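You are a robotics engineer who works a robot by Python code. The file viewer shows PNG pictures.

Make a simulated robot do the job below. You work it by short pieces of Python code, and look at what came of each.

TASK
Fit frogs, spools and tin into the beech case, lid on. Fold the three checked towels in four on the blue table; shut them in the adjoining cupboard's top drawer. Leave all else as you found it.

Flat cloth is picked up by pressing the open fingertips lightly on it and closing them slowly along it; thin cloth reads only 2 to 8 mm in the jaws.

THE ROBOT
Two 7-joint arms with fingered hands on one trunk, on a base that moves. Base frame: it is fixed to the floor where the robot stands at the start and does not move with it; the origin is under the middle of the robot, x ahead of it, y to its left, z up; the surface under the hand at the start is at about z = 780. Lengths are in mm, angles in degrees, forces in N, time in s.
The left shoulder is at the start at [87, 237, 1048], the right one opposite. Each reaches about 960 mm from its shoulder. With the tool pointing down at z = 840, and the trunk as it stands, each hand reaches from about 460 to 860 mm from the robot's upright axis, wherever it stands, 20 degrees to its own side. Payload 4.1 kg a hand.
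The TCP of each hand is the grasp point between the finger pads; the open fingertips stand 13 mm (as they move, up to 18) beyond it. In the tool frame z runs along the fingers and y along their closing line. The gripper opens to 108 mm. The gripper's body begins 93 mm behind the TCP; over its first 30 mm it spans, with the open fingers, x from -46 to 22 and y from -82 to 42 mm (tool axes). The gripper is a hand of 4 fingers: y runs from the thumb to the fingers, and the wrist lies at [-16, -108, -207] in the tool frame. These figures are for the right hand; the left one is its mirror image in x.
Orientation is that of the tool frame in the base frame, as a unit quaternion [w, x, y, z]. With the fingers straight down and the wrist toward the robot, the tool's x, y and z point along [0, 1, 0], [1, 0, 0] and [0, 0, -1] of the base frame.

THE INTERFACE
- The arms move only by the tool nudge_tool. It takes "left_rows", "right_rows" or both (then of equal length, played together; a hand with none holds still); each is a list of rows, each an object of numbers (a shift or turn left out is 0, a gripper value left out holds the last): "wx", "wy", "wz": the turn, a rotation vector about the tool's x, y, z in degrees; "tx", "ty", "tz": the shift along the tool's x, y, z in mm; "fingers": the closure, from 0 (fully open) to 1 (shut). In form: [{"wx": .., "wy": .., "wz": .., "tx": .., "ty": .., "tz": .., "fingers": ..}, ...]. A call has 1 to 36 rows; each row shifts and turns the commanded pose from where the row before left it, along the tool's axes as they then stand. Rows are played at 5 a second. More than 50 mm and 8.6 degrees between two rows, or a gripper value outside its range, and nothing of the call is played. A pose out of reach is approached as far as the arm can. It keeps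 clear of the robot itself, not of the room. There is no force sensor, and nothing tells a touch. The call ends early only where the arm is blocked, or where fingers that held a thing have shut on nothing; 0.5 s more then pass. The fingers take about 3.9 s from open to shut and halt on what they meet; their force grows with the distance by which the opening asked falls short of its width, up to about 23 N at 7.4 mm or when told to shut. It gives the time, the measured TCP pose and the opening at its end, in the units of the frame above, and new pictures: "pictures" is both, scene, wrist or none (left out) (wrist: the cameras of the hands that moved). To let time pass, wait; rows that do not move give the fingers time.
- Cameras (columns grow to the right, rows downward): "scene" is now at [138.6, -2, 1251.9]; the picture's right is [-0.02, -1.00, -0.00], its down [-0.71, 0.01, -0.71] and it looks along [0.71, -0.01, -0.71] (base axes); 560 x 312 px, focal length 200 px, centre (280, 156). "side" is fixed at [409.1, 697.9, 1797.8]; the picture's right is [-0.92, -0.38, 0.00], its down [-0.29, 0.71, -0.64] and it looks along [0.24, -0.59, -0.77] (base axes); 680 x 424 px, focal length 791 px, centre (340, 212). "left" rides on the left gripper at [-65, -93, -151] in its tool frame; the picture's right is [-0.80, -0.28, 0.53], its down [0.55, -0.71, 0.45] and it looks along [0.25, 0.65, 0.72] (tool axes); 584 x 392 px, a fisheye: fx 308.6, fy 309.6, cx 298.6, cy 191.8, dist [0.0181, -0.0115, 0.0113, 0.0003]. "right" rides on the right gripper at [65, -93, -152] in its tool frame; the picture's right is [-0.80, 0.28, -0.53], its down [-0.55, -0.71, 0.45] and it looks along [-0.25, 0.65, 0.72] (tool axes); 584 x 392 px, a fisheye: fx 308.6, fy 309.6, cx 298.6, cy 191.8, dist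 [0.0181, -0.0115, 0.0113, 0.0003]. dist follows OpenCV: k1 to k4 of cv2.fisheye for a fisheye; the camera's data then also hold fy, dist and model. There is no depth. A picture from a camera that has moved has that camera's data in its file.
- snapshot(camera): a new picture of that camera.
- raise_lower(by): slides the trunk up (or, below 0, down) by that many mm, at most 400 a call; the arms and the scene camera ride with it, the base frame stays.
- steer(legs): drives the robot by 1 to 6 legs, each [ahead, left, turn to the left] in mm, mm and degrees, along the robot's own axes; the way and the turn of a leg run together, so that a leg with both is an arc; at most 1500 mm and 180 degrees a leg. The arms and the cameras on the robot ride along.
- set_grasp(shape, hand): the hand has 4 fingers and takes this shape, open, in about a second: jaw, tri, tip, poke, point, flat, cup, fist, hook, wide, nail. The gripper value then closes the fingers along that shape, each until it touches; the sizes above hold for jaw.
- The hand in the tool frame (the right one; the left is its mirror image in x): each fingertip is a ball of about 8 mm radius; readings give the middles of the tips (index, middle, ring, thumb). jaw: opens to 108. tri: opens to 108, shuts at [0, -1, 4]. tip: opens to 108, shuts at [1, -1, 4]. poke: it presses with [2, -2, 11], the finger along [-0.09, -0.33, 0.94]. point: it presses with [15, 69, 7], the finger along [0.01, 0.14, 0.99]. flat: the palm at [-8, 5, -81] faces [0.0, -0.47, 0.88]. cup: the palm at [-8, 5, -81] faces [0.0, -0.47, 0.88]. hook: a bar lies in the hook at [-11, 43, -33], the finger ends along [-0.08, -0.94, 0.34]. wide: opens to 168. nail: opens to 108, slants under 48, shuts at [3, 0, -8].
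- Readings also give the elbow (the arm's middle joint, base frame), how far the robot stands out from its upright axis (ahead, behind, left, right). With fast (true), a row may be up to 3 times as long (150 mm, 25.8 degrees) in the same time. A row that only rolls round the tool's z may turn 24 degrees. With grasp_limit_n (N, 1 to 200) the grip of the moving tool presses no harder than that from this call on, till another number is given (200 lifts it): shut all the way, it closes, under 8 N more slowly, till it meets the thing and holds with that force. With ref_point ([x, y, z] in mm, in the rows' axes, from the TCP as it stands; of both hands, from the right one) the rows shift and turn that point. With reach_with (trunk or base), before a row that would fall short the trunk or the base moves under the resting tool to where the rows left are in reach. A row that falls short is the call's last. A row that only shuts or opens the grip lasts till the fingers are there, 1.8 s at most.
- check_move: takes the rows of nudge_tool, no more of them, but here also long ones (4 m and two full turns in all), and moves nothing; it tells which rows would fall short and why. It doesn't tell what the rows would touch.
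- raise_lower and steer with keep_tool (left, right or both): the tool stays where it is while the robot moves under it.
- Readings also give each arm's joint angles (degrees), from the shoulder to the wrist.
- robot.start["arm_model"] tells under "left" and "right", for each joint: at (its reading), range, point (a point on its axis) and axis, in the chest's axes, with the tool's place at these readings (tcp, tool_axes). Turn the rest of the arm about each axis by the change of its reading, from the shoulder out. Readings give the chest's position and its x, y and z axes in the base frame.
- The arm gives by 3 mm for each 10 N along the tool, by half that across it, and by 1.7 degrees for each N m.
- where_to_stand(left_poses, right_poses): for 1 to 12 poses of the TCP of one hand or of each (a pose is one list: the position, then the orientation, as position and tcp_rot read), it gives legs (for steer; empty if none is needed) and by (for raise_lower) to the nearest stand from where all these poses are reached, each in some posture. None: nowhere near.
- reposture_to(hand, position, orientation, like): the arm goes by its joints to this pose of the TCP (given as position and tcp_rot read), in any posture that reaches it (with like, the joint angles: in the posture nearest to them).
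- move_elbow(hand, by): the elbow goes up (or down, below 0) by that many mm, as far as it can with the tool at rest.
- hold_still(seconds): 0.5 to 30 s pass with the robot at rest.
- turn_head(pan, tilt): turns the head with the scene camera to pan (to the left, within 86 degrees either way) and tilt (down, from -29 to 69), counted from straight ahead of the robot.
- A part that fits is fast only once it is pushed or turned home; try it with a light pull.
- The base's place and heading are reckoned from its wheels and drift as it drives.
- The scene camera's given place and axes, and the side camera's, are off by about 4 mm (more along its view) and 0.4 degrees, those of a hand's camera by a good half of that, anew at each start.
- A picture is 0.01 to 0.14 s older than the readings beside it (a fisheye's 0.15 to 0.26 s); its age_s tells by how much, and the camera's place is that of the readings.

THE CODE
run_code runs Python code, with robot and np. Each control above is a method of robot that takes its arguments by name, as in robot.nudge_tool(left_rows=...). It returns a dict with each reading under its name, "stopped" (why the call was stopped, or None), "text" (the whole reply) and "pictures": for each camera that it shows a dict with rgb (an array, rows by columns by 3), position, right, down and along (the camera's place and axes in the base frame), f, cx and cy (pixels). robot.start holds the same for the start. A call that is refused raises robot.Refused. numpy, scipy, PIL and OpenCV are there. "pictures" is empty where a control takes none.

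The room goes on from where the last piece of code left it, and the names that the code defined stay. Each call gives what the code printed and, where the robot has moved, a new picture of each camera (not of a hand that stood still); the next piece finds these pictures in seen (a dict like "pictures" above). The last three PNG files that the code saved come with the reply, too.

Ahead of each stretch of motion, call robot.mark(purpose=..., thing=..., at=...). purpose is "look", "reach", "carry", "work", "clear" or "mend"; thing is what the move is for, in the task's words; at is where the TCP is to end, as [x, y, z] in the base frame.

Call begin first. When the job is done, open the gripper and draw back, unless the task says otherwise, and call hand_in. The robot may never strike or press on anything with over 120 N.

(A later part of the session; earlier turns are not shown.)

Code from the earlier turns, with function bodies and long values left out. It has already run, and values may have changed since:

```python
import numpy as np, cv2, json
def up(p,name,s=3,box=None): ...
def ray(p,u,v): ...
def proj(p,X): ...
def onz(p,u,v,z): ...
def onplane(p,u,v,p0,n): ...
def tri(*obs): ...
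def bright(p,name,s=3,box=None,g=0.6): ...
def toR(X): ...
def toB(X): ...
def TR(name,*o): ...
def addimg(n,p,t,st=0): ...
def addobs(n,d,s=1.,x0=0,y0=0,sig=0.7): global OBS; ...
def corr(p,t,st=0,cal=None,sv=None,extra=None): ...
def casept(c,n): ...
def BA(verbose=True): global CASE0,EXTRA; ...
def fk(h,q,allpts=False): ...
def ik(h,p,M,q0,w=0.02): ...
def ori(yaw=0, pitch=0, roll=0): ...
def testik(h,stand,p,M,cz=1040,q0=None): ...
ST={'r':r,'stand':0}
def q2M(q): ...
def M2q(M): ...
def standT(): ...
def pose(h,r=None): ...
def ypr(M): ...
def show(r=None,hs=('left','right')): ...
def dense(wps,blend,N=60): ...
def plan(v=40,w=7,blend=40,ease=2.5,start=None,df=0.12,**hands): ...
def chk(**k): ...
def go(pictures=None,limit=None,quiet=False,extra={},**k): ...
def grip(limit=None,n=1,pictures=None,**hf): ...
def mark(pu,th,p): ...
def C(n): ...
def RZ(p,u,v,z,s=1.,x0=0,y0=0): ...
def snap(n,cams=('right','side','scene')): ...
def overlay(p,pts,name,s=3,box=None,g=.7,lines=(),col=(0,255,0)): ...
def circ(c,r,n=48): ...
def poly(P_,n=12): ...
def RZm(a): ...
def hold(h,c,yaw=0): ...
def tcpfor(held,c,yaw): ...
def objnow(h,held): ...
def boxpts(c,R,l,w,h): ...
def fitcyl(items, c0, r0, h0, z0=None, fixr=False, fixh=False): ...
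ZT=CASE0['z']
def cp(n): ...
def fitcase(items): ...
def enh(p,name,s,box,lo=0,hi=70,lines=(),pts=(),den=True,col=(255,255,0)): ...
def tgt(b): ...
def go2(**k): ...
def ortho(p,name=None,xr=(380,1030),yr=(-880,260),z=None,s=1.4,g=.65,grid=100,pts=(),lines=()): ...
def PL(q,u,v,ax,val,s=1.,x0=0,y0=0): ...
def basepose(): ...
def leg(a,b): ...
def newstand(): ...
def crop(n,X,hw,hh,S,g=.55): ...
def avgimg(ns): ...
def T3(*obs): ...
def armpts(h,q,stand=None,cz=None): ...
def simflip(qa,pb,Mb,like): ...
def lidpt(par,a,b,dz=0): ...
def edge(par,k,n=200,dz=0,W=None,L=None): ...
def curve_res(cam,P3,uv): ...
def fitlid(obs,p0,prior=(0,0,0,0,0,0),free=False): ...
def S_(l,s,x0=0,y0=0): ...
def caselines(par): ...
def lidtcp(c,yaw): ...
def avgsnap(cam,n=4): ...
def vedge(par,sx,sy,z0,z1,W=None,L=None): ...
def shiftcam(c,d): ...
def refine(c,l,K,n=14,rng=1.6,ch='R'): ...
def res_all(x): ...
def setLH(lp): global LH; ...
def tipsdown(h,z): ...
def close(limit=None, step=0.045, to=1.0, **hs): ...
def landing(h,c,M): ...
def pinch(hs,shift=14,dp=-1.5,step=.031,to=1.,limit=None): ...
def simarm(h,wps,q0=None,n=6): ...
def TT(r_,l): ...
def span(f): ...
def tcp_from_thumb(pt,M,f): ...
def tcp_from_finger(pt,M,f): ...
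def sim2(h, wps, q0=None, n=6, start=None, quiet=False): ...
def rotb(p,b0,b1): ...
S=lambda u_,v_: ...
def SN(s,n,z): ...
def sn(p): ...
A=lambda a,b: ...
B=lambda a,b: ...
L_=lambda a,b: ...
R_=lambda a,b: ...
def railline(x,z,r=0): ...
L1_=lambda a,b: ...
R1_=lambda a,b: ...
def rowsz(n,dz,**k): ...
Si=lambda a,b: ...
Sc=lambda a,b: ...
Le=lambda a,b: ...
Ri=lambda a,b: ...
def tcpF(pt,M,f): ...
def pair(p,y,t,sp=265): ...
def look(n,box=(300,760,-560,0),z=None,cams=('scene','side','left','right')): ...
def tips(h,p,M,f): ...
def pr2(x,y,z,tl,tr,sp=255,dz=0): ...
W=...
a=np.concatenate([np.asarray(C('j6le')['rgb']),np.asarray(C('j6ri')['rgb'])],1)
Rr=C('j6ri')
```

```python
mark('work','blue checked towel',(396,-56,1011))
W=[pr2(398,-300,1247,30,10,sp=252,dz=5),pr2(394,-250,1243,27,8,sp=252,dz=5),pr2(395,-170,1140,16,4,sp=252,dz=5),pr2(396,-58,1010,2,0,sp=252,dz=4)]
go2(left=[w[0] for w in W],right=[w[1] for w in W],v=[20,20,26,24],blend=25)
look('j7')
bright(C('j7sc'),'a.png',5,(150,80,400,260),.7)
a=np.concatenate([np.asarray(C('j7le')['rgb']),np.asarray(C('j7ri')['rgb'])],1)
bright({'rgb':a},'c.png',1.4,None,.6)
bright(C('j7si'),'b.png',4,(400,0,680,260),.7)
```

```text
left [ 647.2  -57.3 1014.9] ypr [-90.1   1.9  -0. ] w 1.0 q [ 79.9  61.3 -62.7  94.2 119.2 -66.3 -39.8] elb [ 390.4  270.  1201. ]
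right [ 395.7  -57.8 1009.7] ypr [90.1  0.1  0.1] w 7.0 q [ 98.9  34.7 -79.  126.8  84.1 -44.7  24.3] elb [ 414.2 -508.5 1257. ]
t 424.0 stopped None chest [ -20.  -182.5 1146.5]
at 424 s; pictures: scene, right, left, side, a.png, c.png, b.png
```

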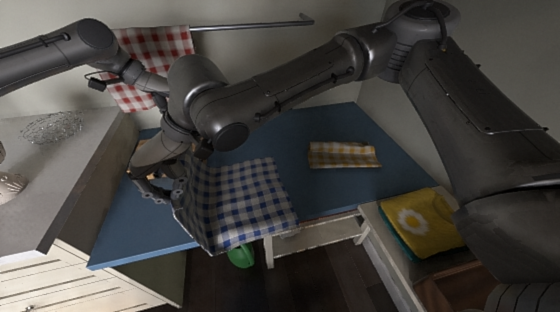

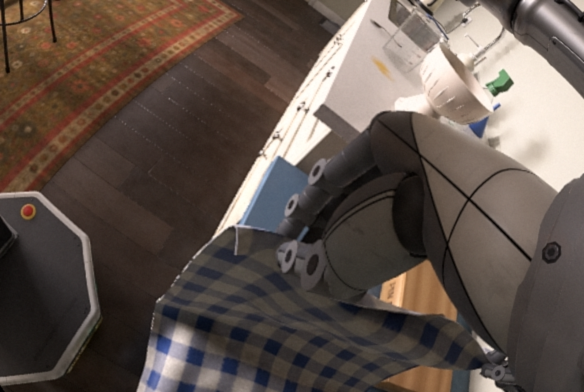

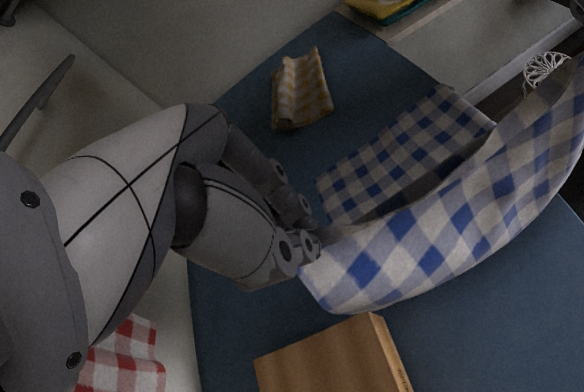

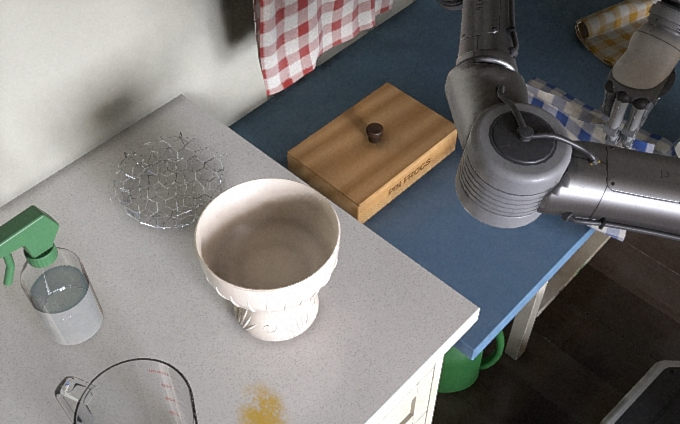

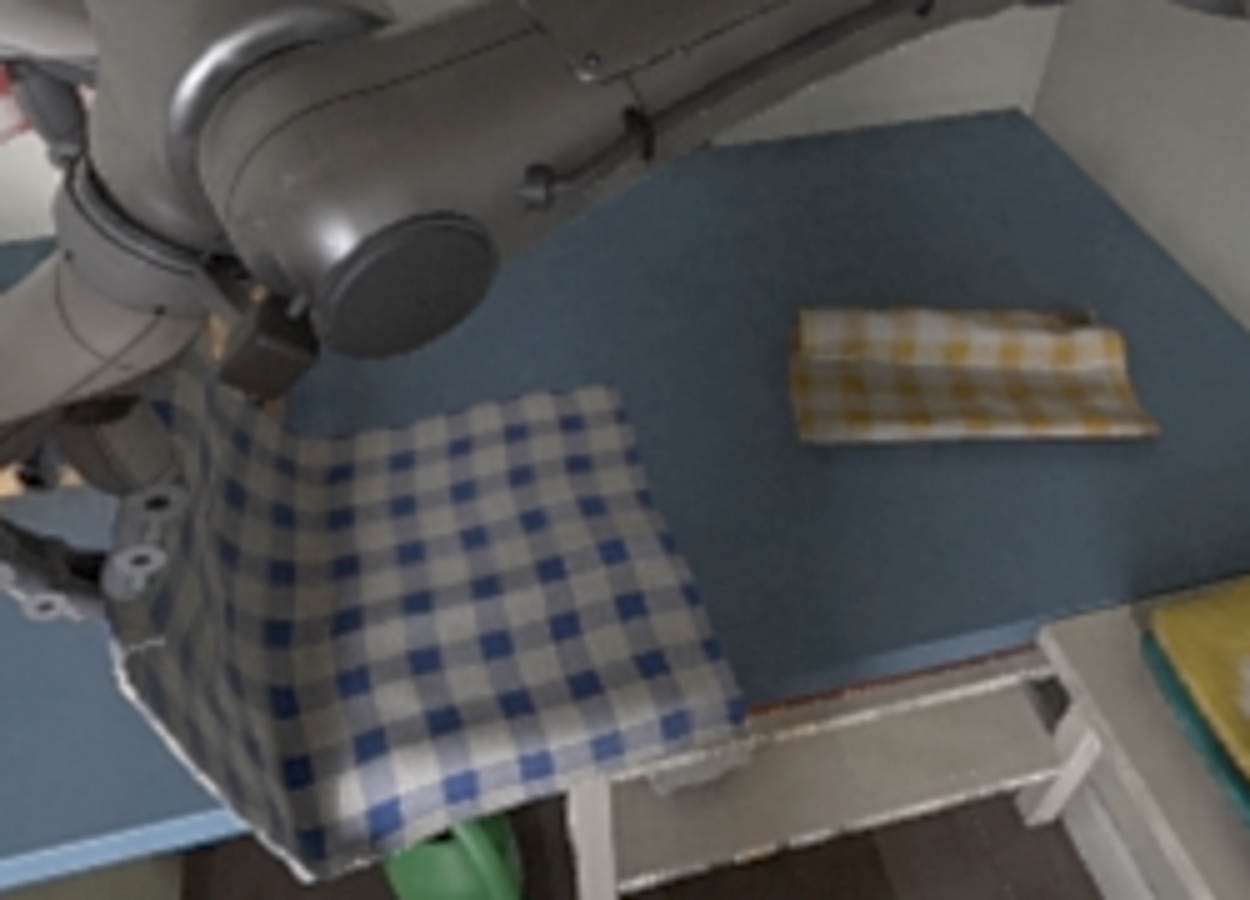

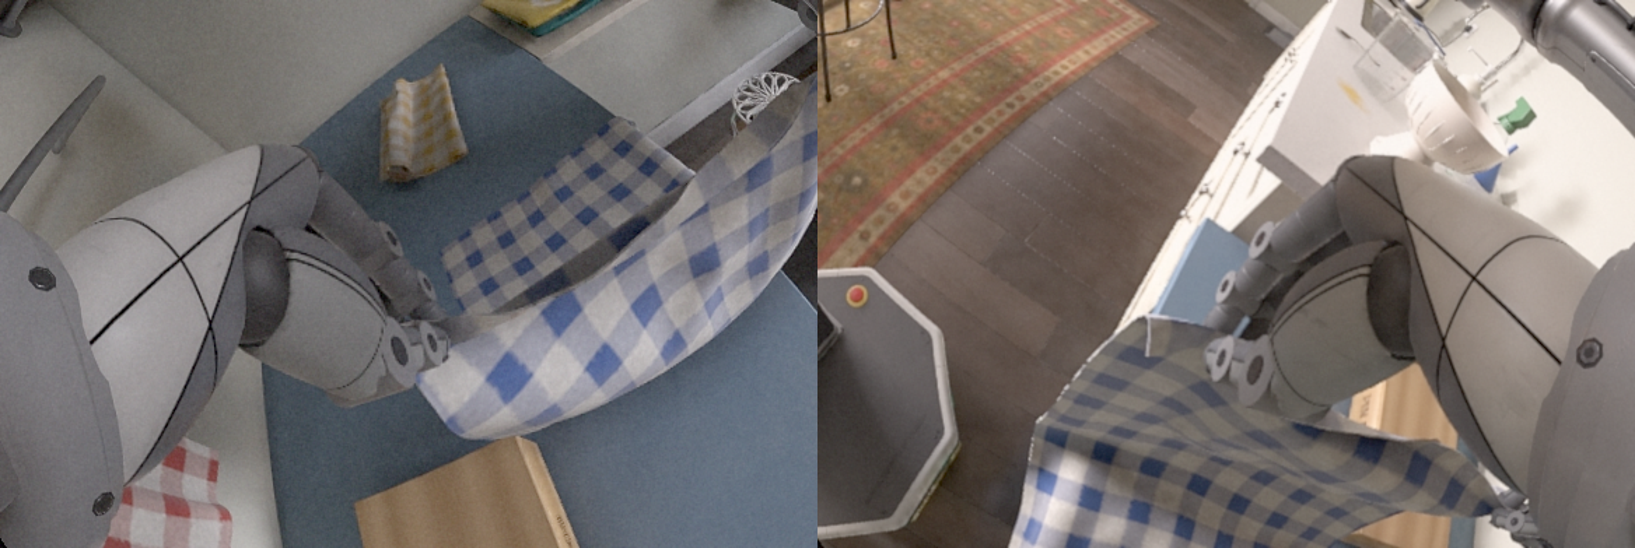

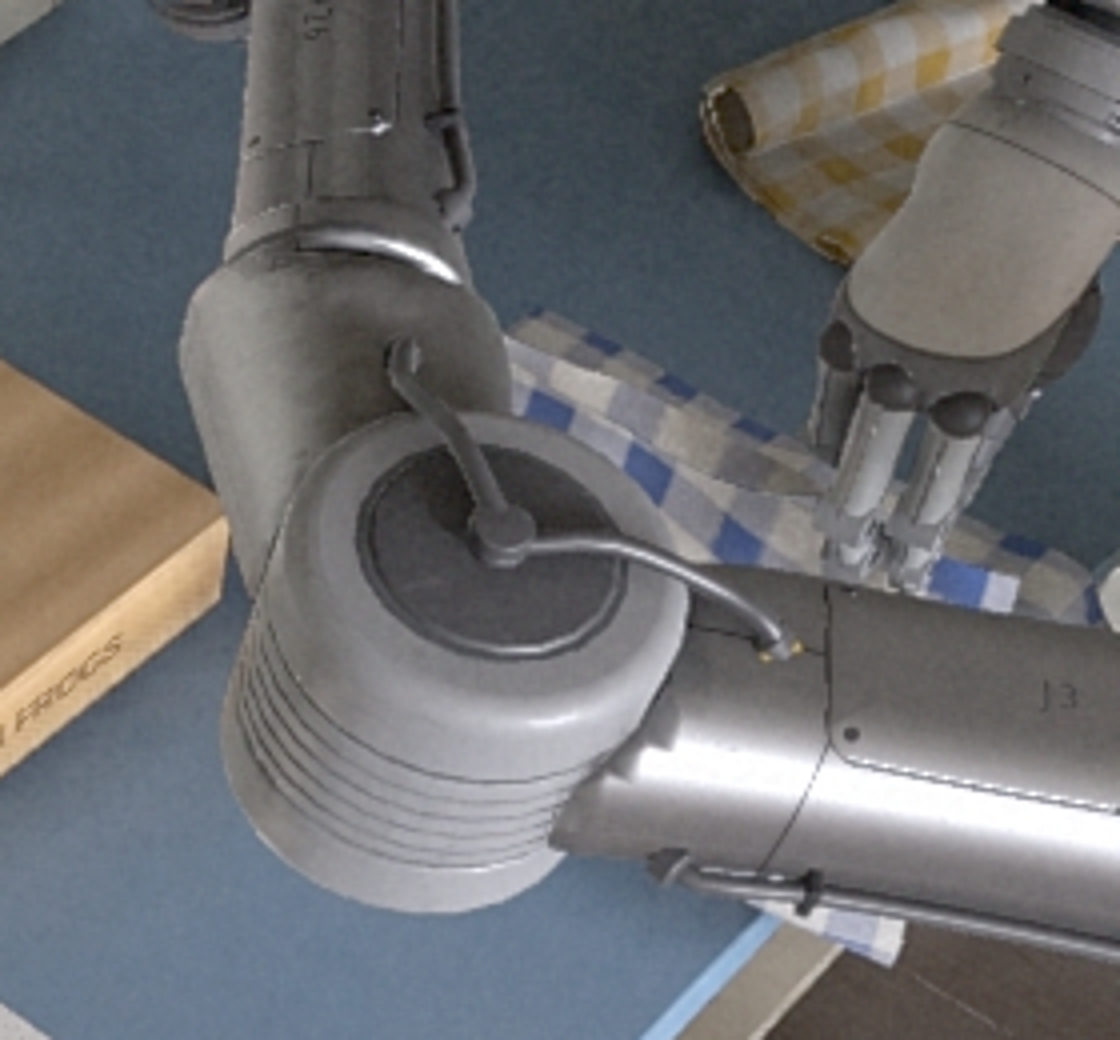

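```python
print('far',T3(('j7si',547,312,4,400,0),('j7sc',612,385,5,150,80),('j7le',440,247,1.4,0,0)),RZ(C('j7si'),547,312,ZT+3,4,400,0),RZ(C('j7le'),440,247,ZT+3,1.4))
ortho(C('j7sc'),'a.png',(320,740),(-440,0),ZT+3,2.4,.7,50)
ortho(C('j7le'),'b.png',(320,740),(-440,0),ZT+3,2.4,.55,50)
bright(C('j7ri'),'c.png',6,(190,190,400,330),.55)
```

```text
far (array([ 676.2, -321.3,  791.9]), [3.7, 2.1, 5.6]) [ 678.5 -322.8  785.6] [ 679.5 -335.4  785.6]
at 424 s; pictures: a.png, b.png, c.png
```

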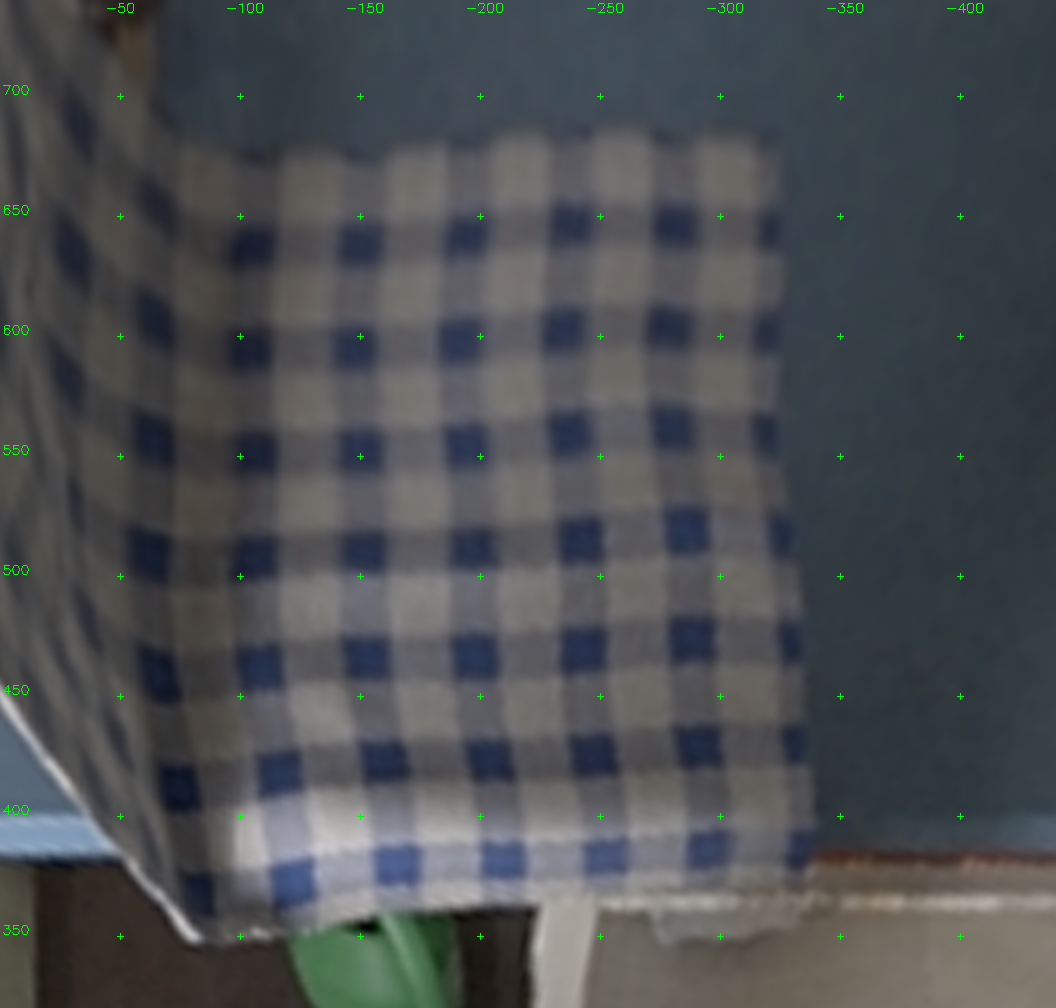

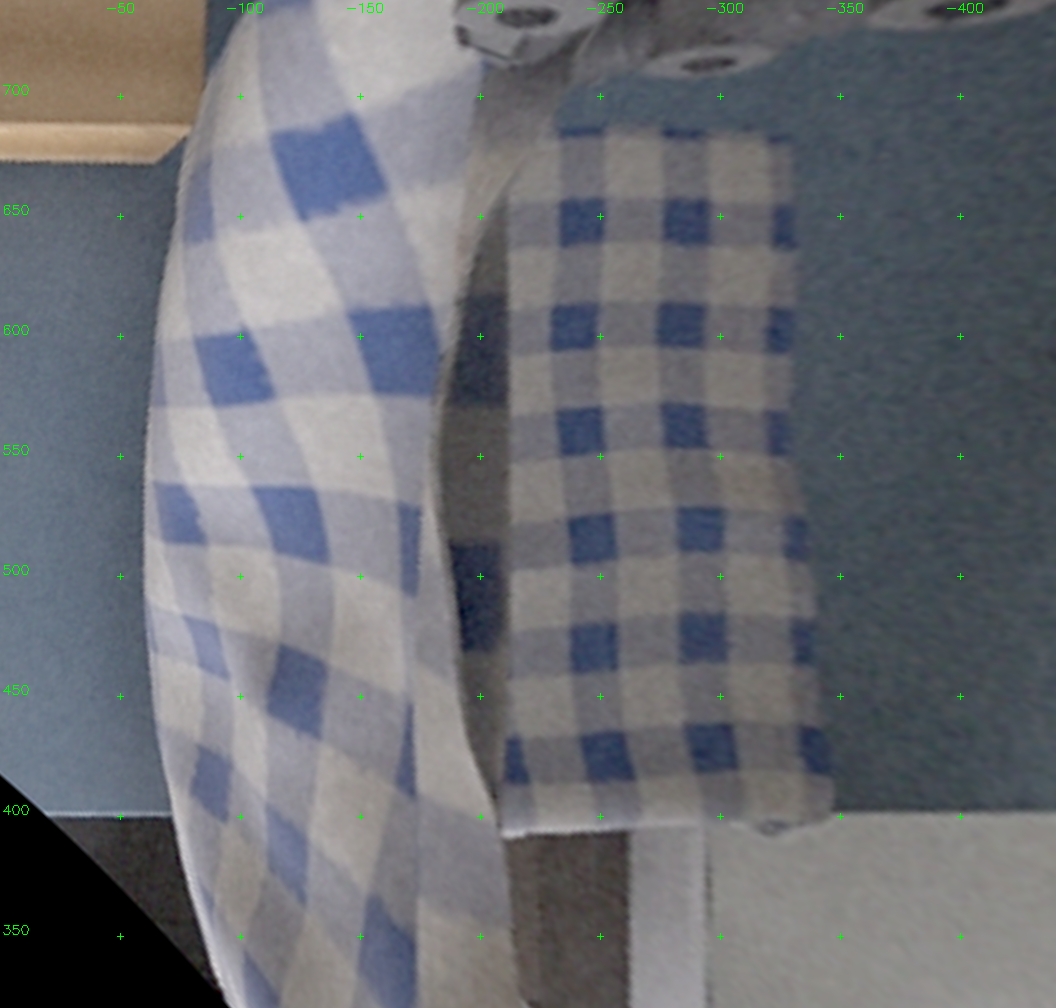

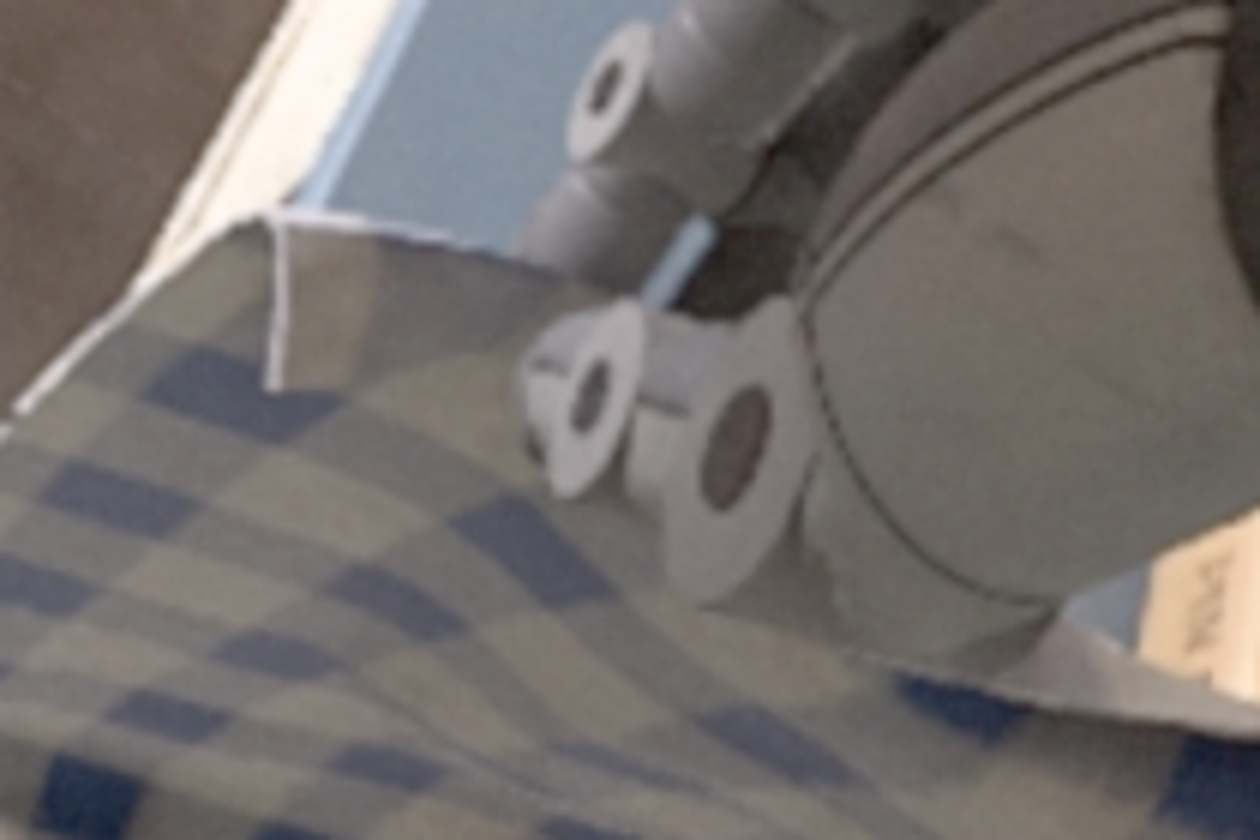

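```python
mark('work','blue checked towel',(400,-303,807))
def two(L,R): return (np.array(L[:3],float),ori(-88,L[3],0)),(np.array(R[:3],float),ori(92,R[3],0))
W=[two((648,-80,998,0),(396,-90,994,2)),two((650,-145,965,-6),(398,-155,962,8)),two((652,-236,877,-14),(400,-243,877,15)),two((653,-302,806,-18),(401,-303,807,18))]
simarm('left',[w[0] for w in W]);simarm('right',[w[1] for w in W])
go2(left=[w[0] for w in W],right=[w[1] for w in W],v=[18,22,22,16],blend=25)
look('j8')
bright(C('j8sc'),'a.png',5,(150,80,400,260),.7)
a=np.concatenate([np.asarray(C('j8le')['rgb']),np.asarray(C('j8ri')['rgb'])],1)
bright({'rgb':a},'c.png',1.4,None,.6)
bright(C('j8si'),'b.png',4,(400,0,680,260),.7)
```

```text
left [648. -80. 998.] q [ 80.  58. -66.  94. 115. -64. -35.] e 0.0 el [ 402.  255. 1196.] wr [ 660.   29. 1205.]
left [ 650. -145.  965.] q [ 84.  49. -71.  92. 107. -63. -27.] e 0.0 el [ 434.  197. 1192.] wr [ 663.  -59. 1182.]
left [ 652. -236.  877.] q [ 84.  32. -79.  81.  98. -61. -21.] e 0.0 el [ 463.   92. 1156.] wr [ 666. -181. 1104.]
left [ 653. -302.  806.] q [ 83.  17. -83.  66.  95. -60. -22.] e 0.0 el [ 460.    0. 1115.] wr [ 668. -263. 1036.]
right [396. -90. 994.] q [ 95.  40. -80. 130.  84. -42.  19.] e 0.0 el [ 407. -546. 1239.] wr [ 416. -205. 1197.]
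right [ 398. -155.  962.] q [ 85.  51. -82. 136.  80. -35.  11.] e 0.0 el [ 373. -627. 1202.] wr [ 419. -290. 1152.]
right [ 400. -243.  877.] q [ 73.  63. -87. 137.  86. -23. -14.] e 0.0 el [ 308. -707. 1156.] wr [ 422. -400. 1049.]
right [ 401. -303.  807.] q [ 61.  67. -83. 130. 107. -24. -45.] e 0.0 el [ 265. -737. 1116.] wr [ 423. -469.  970.]
left [ 654.1 -301.5  806.5] ypr [-87.8 -18.    0. ] w 1.0 q [ 83.6  18.3 -83.7  67.9  95.4 -59.3 -20.8] elb [ 461.7    6.4 1120. ]
right [ 401.2 -303.8  807.6] ypr [92.  18.1  0. ] w 6.1 q [ 62.6  67.6 -85.2 131.2 105.6 -22.2 -43.9] elb [ 267.1 -738.2 1123. ]
t 429.5 stopped None chest [ -20.1 -185.1 1145.4]
at 430 s; pictures: scene, right, left, side, a.png, c.png, b.png
```

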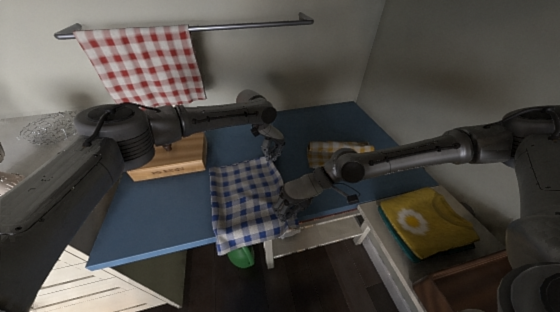

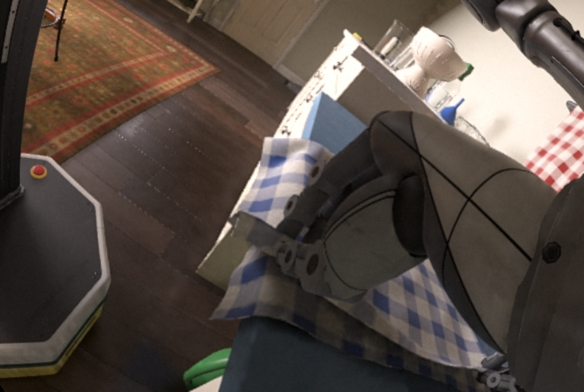

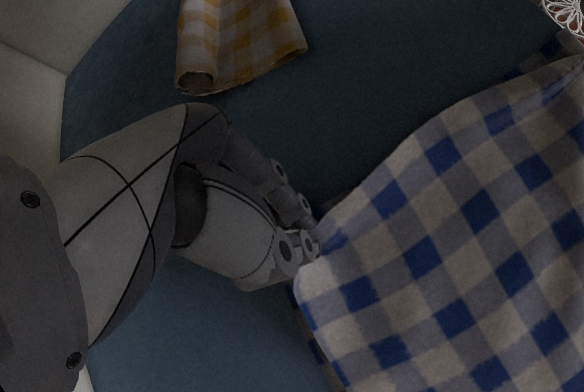

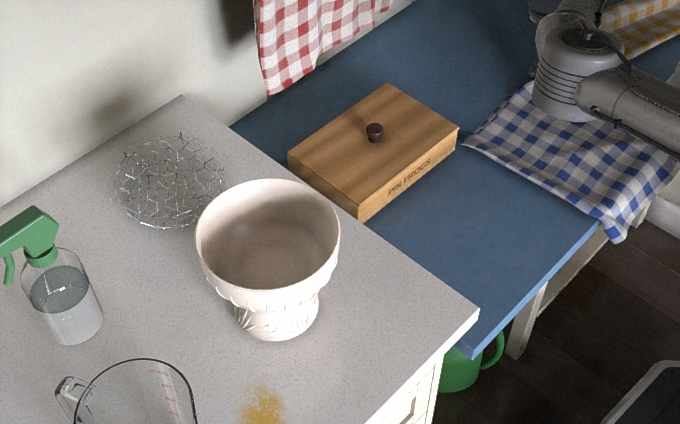

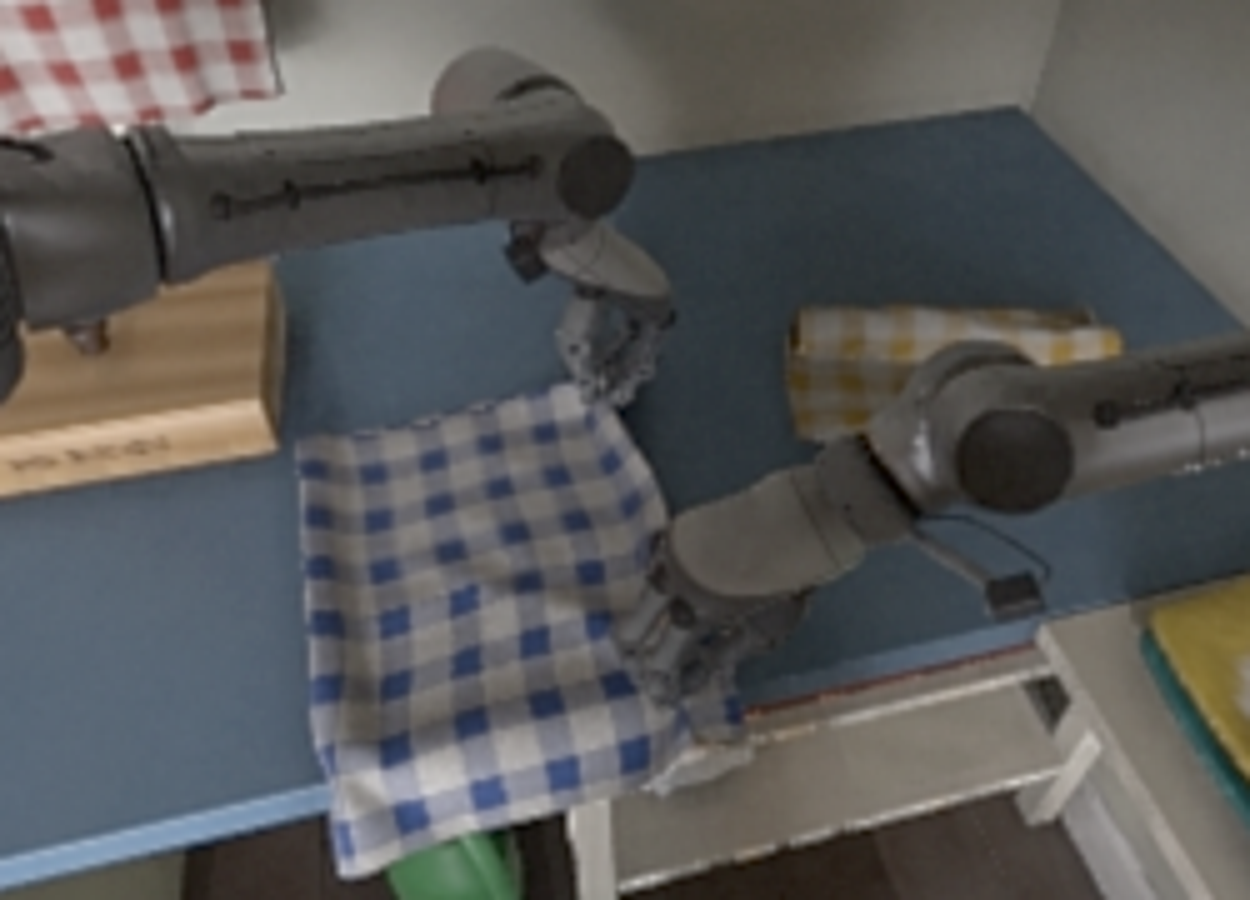

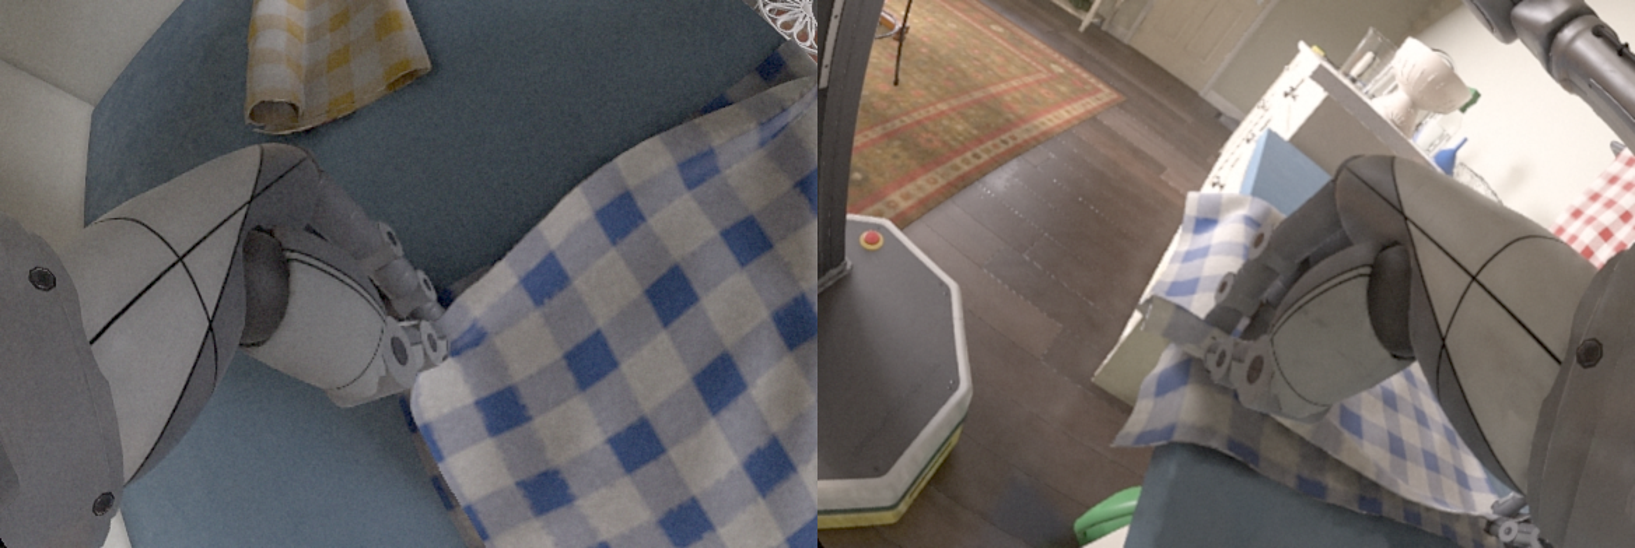

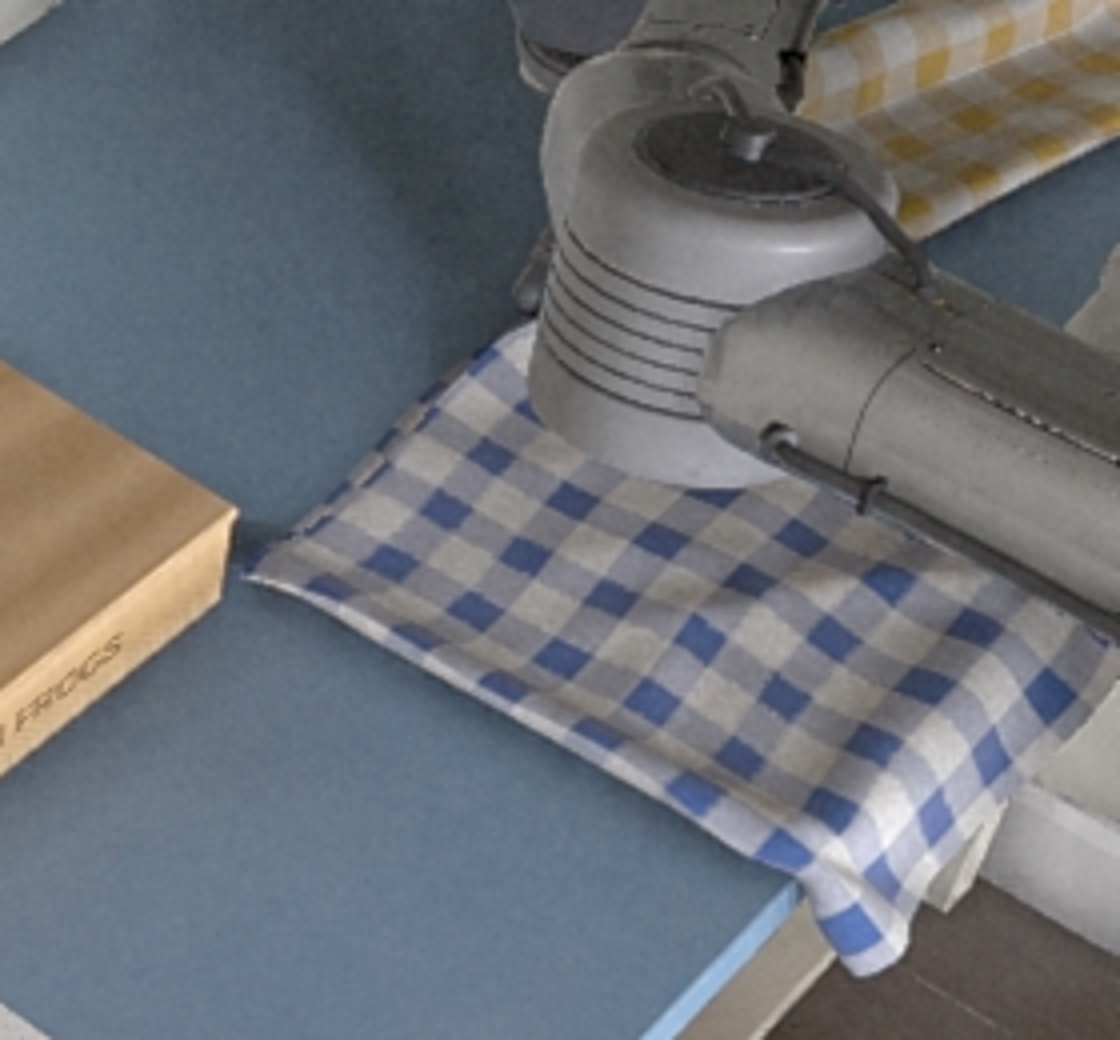

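```python
print('leg',T3(('j0si',1033,718,2,0,0),('j0sc',643,644,2.4,0,0)),T3(('j0si',1092,566,2,0,0),('j0sc',652,550,2.4,0,0)))
b0=np.array(basepose()); cz=ST['r']['chest position'][2]; print(b0,cz)
for b1,c1 in (((-190,-110,0),1147),((-190,-110,0),1070)):
  b1=np.array(b1,float); print('---',b1,c1)
  for h,pa,Ma,y,yw in (('left',(640,-300,900),ori(-70,0,0),-115,-4),('right',(400,-320,900),ori(70,10,0),-305,4)):
    pb=rotb(np.array(pa,float),b0,b1)+[0,0,c1-cz]; Mb=RZm(b1[2]-b0[2])@Ma
    sim2(h,[(b0,cz,pa,Ma),(b1,c1,pb,Mb),(b1,c1,(330,y,830),ori(yw,45,0)),(b1,c1,(400,y,775),ori(yw,55,0)),(b1,c1,(480,y+150,1110),ori(yw,45,0)),(b1,c1,(620,y+290,940),ori(yw,35,0)),(b1,c1,(435,y+290,815),ori(yw,42,0))])
```

```text
leg (array([ 511.7, -235.6,   12.2]), [1.0, 1.0]) (array([ 546.8, -272.2,  343.9]), [43.7, 43.7])
[ -25.1 -184.8   -3.9] 1145.4
--- [-190. -110.    0.] 1147
left [ 640 -300  900] q [ 82.  34. -80.  93.  80. -45.  12.] e 0.0 el [ 460.  110. 1148.] wr [ 618. -193. 1107.]
left [ 481. -180.  902.] q [ 82.  34. -80.  93.  80. -45.  12.] e 0.0 el [ 274.  217. 1150.] wr [ 452.  -74. 1109.]
left [ 330 -115  830] q [ 26.  23. -76. 115. -51. -84.  83.] e 0.0 el [ 69. 240. 828.] wr [109. -83. 900.]
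left [ 400 -115  775] q [ 30.  24. -77.  94. -62. -74. 104.] e 0.0 el [ 88. 238. 839.] wr [170. -83. 805.]
left [ 480   35 1110] q [ 53.  51. -50. 130.  -1. -81.  74.] e 0.0 el [ 177.  364. 1040.] wr [ 259.   67. 1180.]
left [620 175 940] q [ 44.  54. -50.  95.   4. -42.  71.] e 0.0 el [ 134.  391. 1009.] wr [ 414.  206. 1047.]
left [435 175 815] q [  7.  50. -38. 111. -37. -38.  86.] e 0.0 el [-50. 407. 890.] wr [218. 206. 896.]
right [ 400 -320  900] q [  91.   75. -120.  141.   19.  -12.   57.] e 0.1 el [ 256. -737. 1247.] wr [ 366. -459. 1085.]
right [ 243. -216.  902.] q [  91.   75. -120.  141.   19.  -12.   57.] e 0.0 el [ 129. -642. 1249.] wr [ 219. -357. 1087.]
right [ 330 -305  830] q [ 27.  60. -81. 127. -50. -75. 107.] e 0.0 el [  34. -654.  967.] wr [ 109. -337.  900.]
right [ 400 -305  775] q [ 29.  53. -81. 104. -63. -69. 123.] e 0.0 el [  56. -621.  936.] wr [ 170. -337.  805.]
right [ 480 -155 1110] q [ 68.  42. -65. 125.  -2. -90.  84.] e 0.0 el [ 238. -510. 1084.] wr [ 259. -187. 1180.]
right [620 -15 940] q [ 70.  16. -74.  76.  -1. -67.  90.] e 0.0 el [ 263. -347. 1034.] wr [ 414.  -45. 1047.]
right [435 -15 815] q [ 51.  16. -87.  95. -28. -87. 101.] e 0.0 el [ 198. -380.  919.] wr [218. -46. 896.]
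--- [-190. -110.    0.] 1070
left [ 640 -300  900] q [ 82.  34. -80.  93.  80. -45.  12.] e 0.0 el [ 460.  110. 1148.] wr [ 618. -193. 1107.]
left [ 481. -180.  825.] q [ 82.  34. -80.  93.  80. -45.  12.] e 0.0 el [ 274.  217. 1073.] wr [ 452.  -74. 1032.]
left [ 330 -115  830] q [ 37.  24. -78. 125. -42. -96.  78.] e 0.0 el [128. 231. 789.] wr [109. -83. 900.]
left [ 400 -115  775] q [ 37.  27. -80. 106. -52. -82.  96.] e 0.0 el [130. 248. 797.] wr [170. -83. 805.]
left [ 480   35 1110] q [ 63.  53. -46. 130.  11. -85.  72.] e 0.0 el [ 198.  360. 1020.] wr [ 259.   67. 1180.]
left [620 175 940] q [ 49.  57. -47. 100.  14. -48.  65.] e 0.0 el [146. 398. 968.] wr [ 414.  206. 1047.]
left [435 175 815] q [ 12.  56. -37. 122. -24. -47.  79.] e 0.0 el [-26. 433. 852.] wr [218. 206. 896.]
right [ 400 -320  900] q [  91.   75. -120.  141.   19.  -12.   57.] e 0.1 el [ 256. -737. 1247.] wr [ 366. -459. 1085.]
right [ 243. -216.  825.] q [  91.   75. -120.  141.   19.  -12.   57.] e 0.0 el [ 129. -642. 1172.] wr [ 219. -357. 1010.]
right [ 330 -305  830] q [  61.   66. -113.  139.  -40.  -91.  119.] e 0.0 el [ 132. -646. 1024.] wr [ 109. -337.  900.]
right [ 400 -305  775] q [  58.   58. -112.  117.  -48.  -88.  130.] e 0.0 el [ 153. -617.  985.] wr [ 170. -337.  805.]
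right [ 480 -155 1110] q [ 97.  54. -87. 127.  16. -85. 104.] e 0.0 el [ 223. -524. 1197.] wr [ 259. -187. 1180.]
right [620 -15 940] q [ 90.  24. -94.  83.  17. -67. 105.] e 0.0 el [ 286. -356. 1098.] wr [ 414.  -45. 1047.]
right [435 -15 815] q [  77.   20. -104.  107.   -6.  -98.  119.] e 0.0 el [ 274. -363.  997.] wr [218. -46. 896.]
at 430 s; pictures: none, as the robot has not moved
```

```python
mark('clear','blue checked towel',(401,-335,880))
pl,Ml=pose('left');pr,Mr=pose('right')
go2(left=[(pl+[0,-3,1],Ml,.84),(pl+[0,-18,12],Ml,.74),(pl+[-5,-30,78],ori(-80,-5,0),.6)],
    right=[(pr+[0,-3,1],Mr,.84),(pr+[0,-18,12],Mr,.74),(pr+[0,-32,78],ori(85,15,0),.6)],v=[8,12,30],df=.06,blend=8,ease=1.5)
look('j9')
bright(C('j9sc'),'a.png',5,(150,80,400,260),.7)
a=np.concatenate([np.asarray(C('j9le')['rgb']),np.asarray(C('j9ri')['rgb'])],1)
bright({'rgb':a},'c.png',1.4,None,.6)
bright(C('j9si'),'b.png',4,(400,0,680,260),.7)
```

```text
left [ 649.2 -332.5  884.3] ypr [-79.9  -5.1   0. ] w 40.3 q [ 85.3  25.8 -79.3  80.4  92.6 -50.9  -6.6] elb [ 465.6   50.5 1149. ]
right [ 400.7 -336.   885.9] ypr [84.8 14.8 -0.2] w 41.6 q [ 71.1  78.3 -86.2 140.5  98.3 -21.9 -25.8] elb [ 228.  -762.3 1191. ]
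t 431.6 stopped None chest [ -20.4 -185.5 1146.2]
at 432 s; pictures: scene, right, left, side, a.png, c.png, b.png
```

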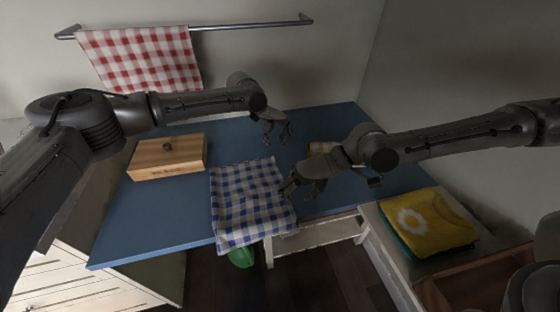

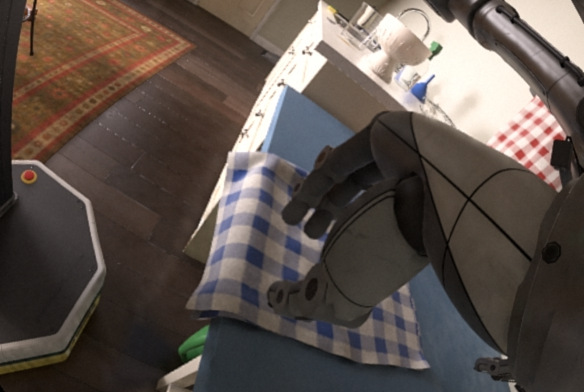

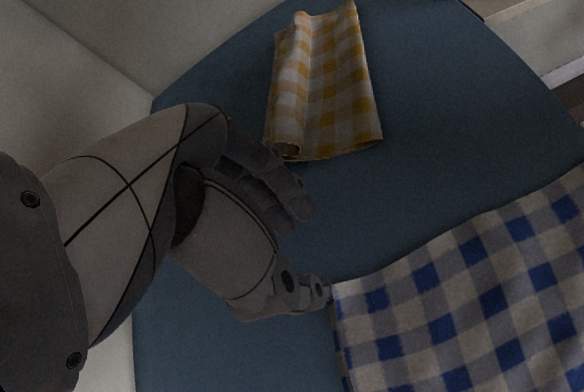

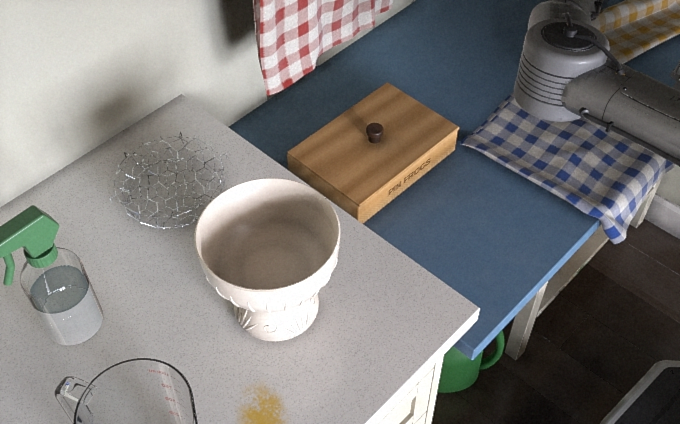

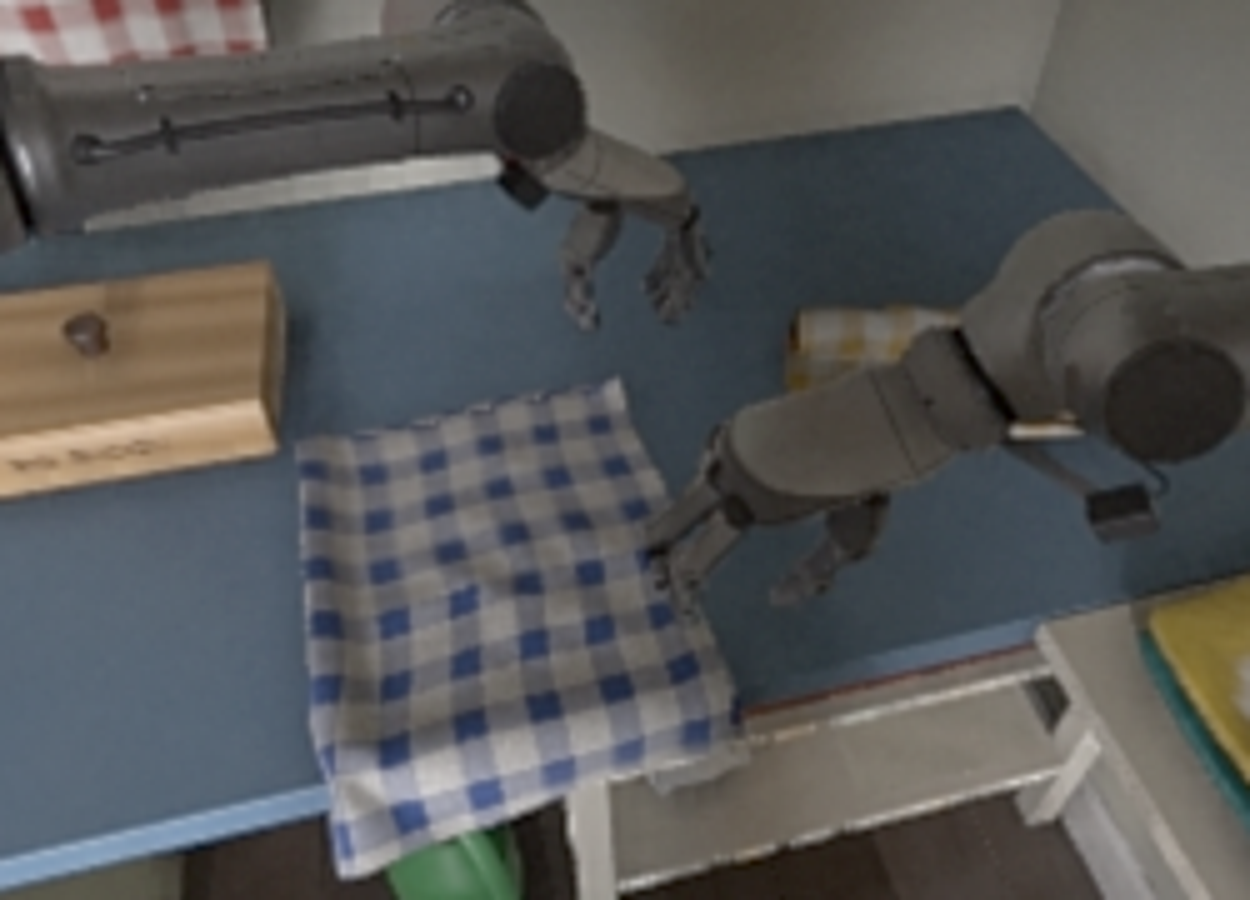

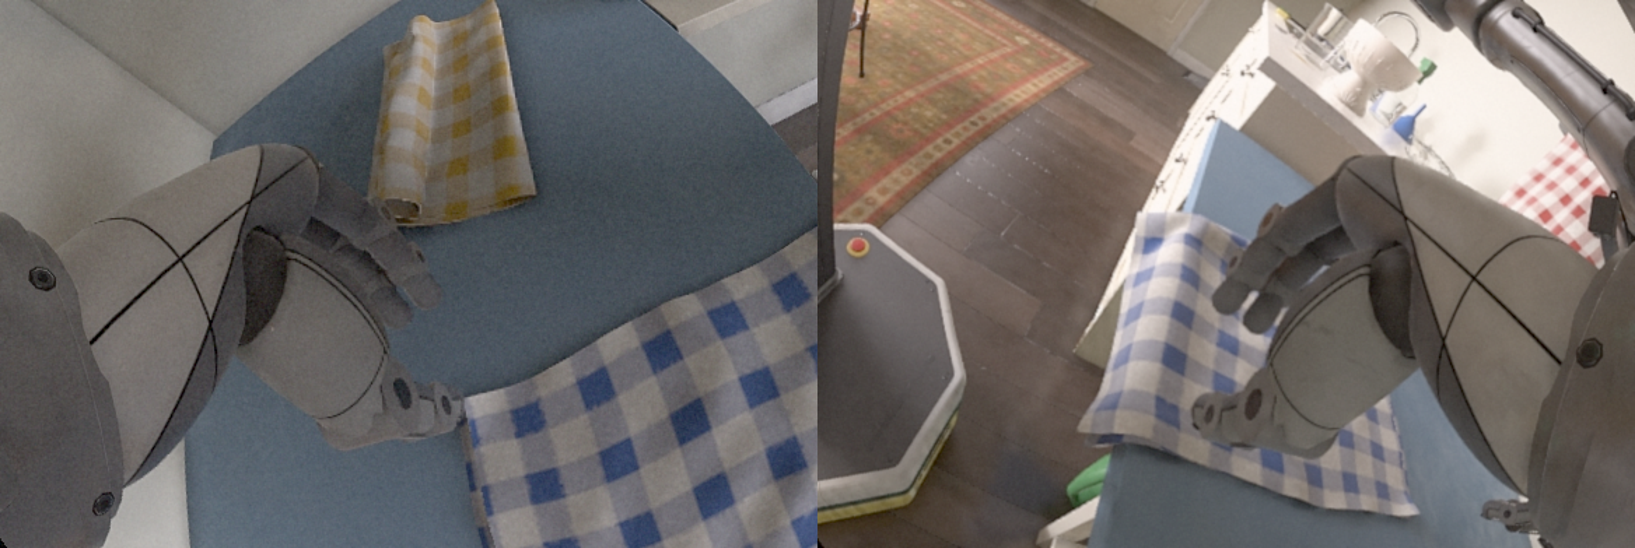

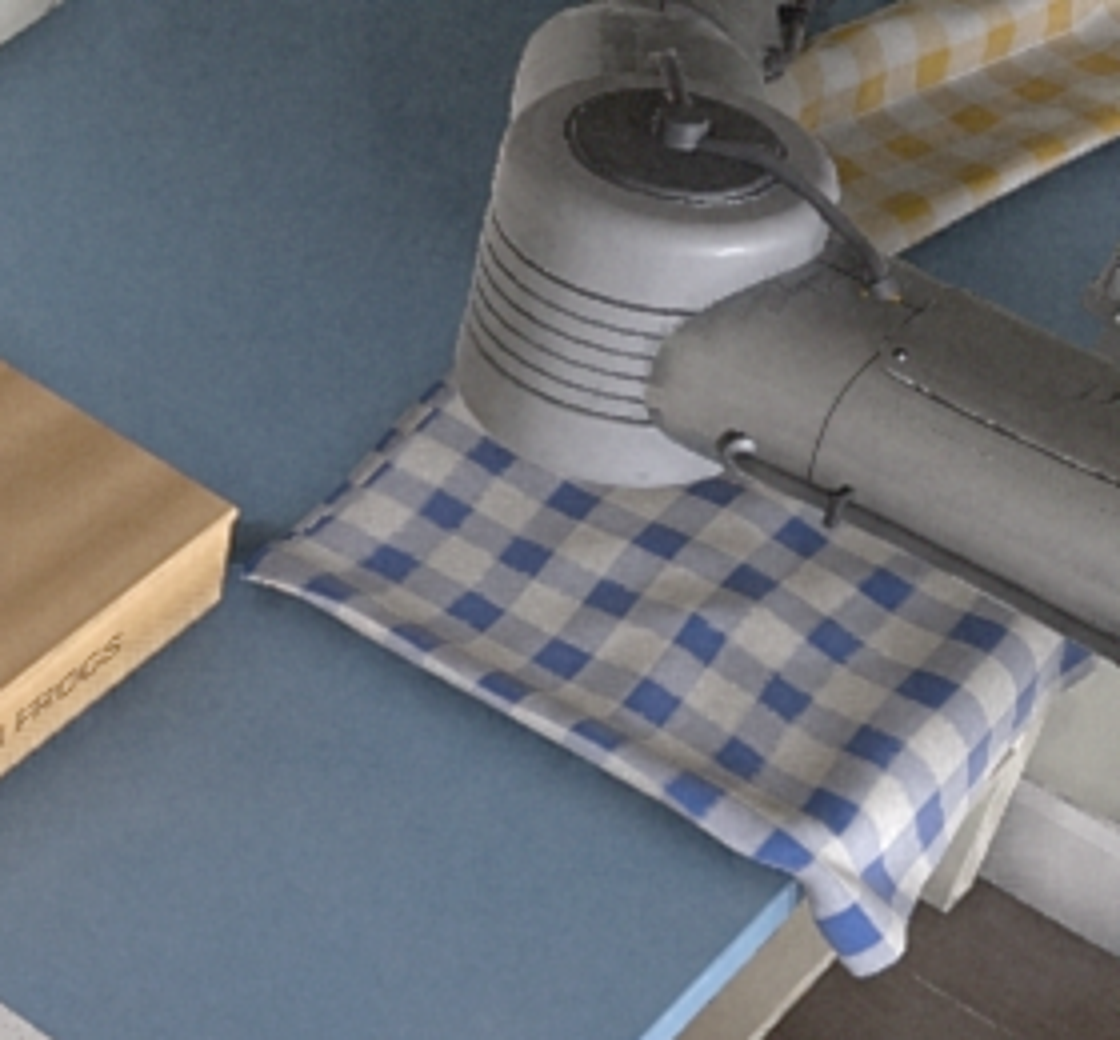

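```python
bright(C('j9ri'),'a.png',6,(170,130,330,350),.6)
bright(C('j9sc'),'b.png',12,(205,205,310,265),.6)
bright(C('j9si'),'c.png',9,(580,140,680,255),.7)
```

```text
at 432 s; pictures: a.png, b.png, c.png
```

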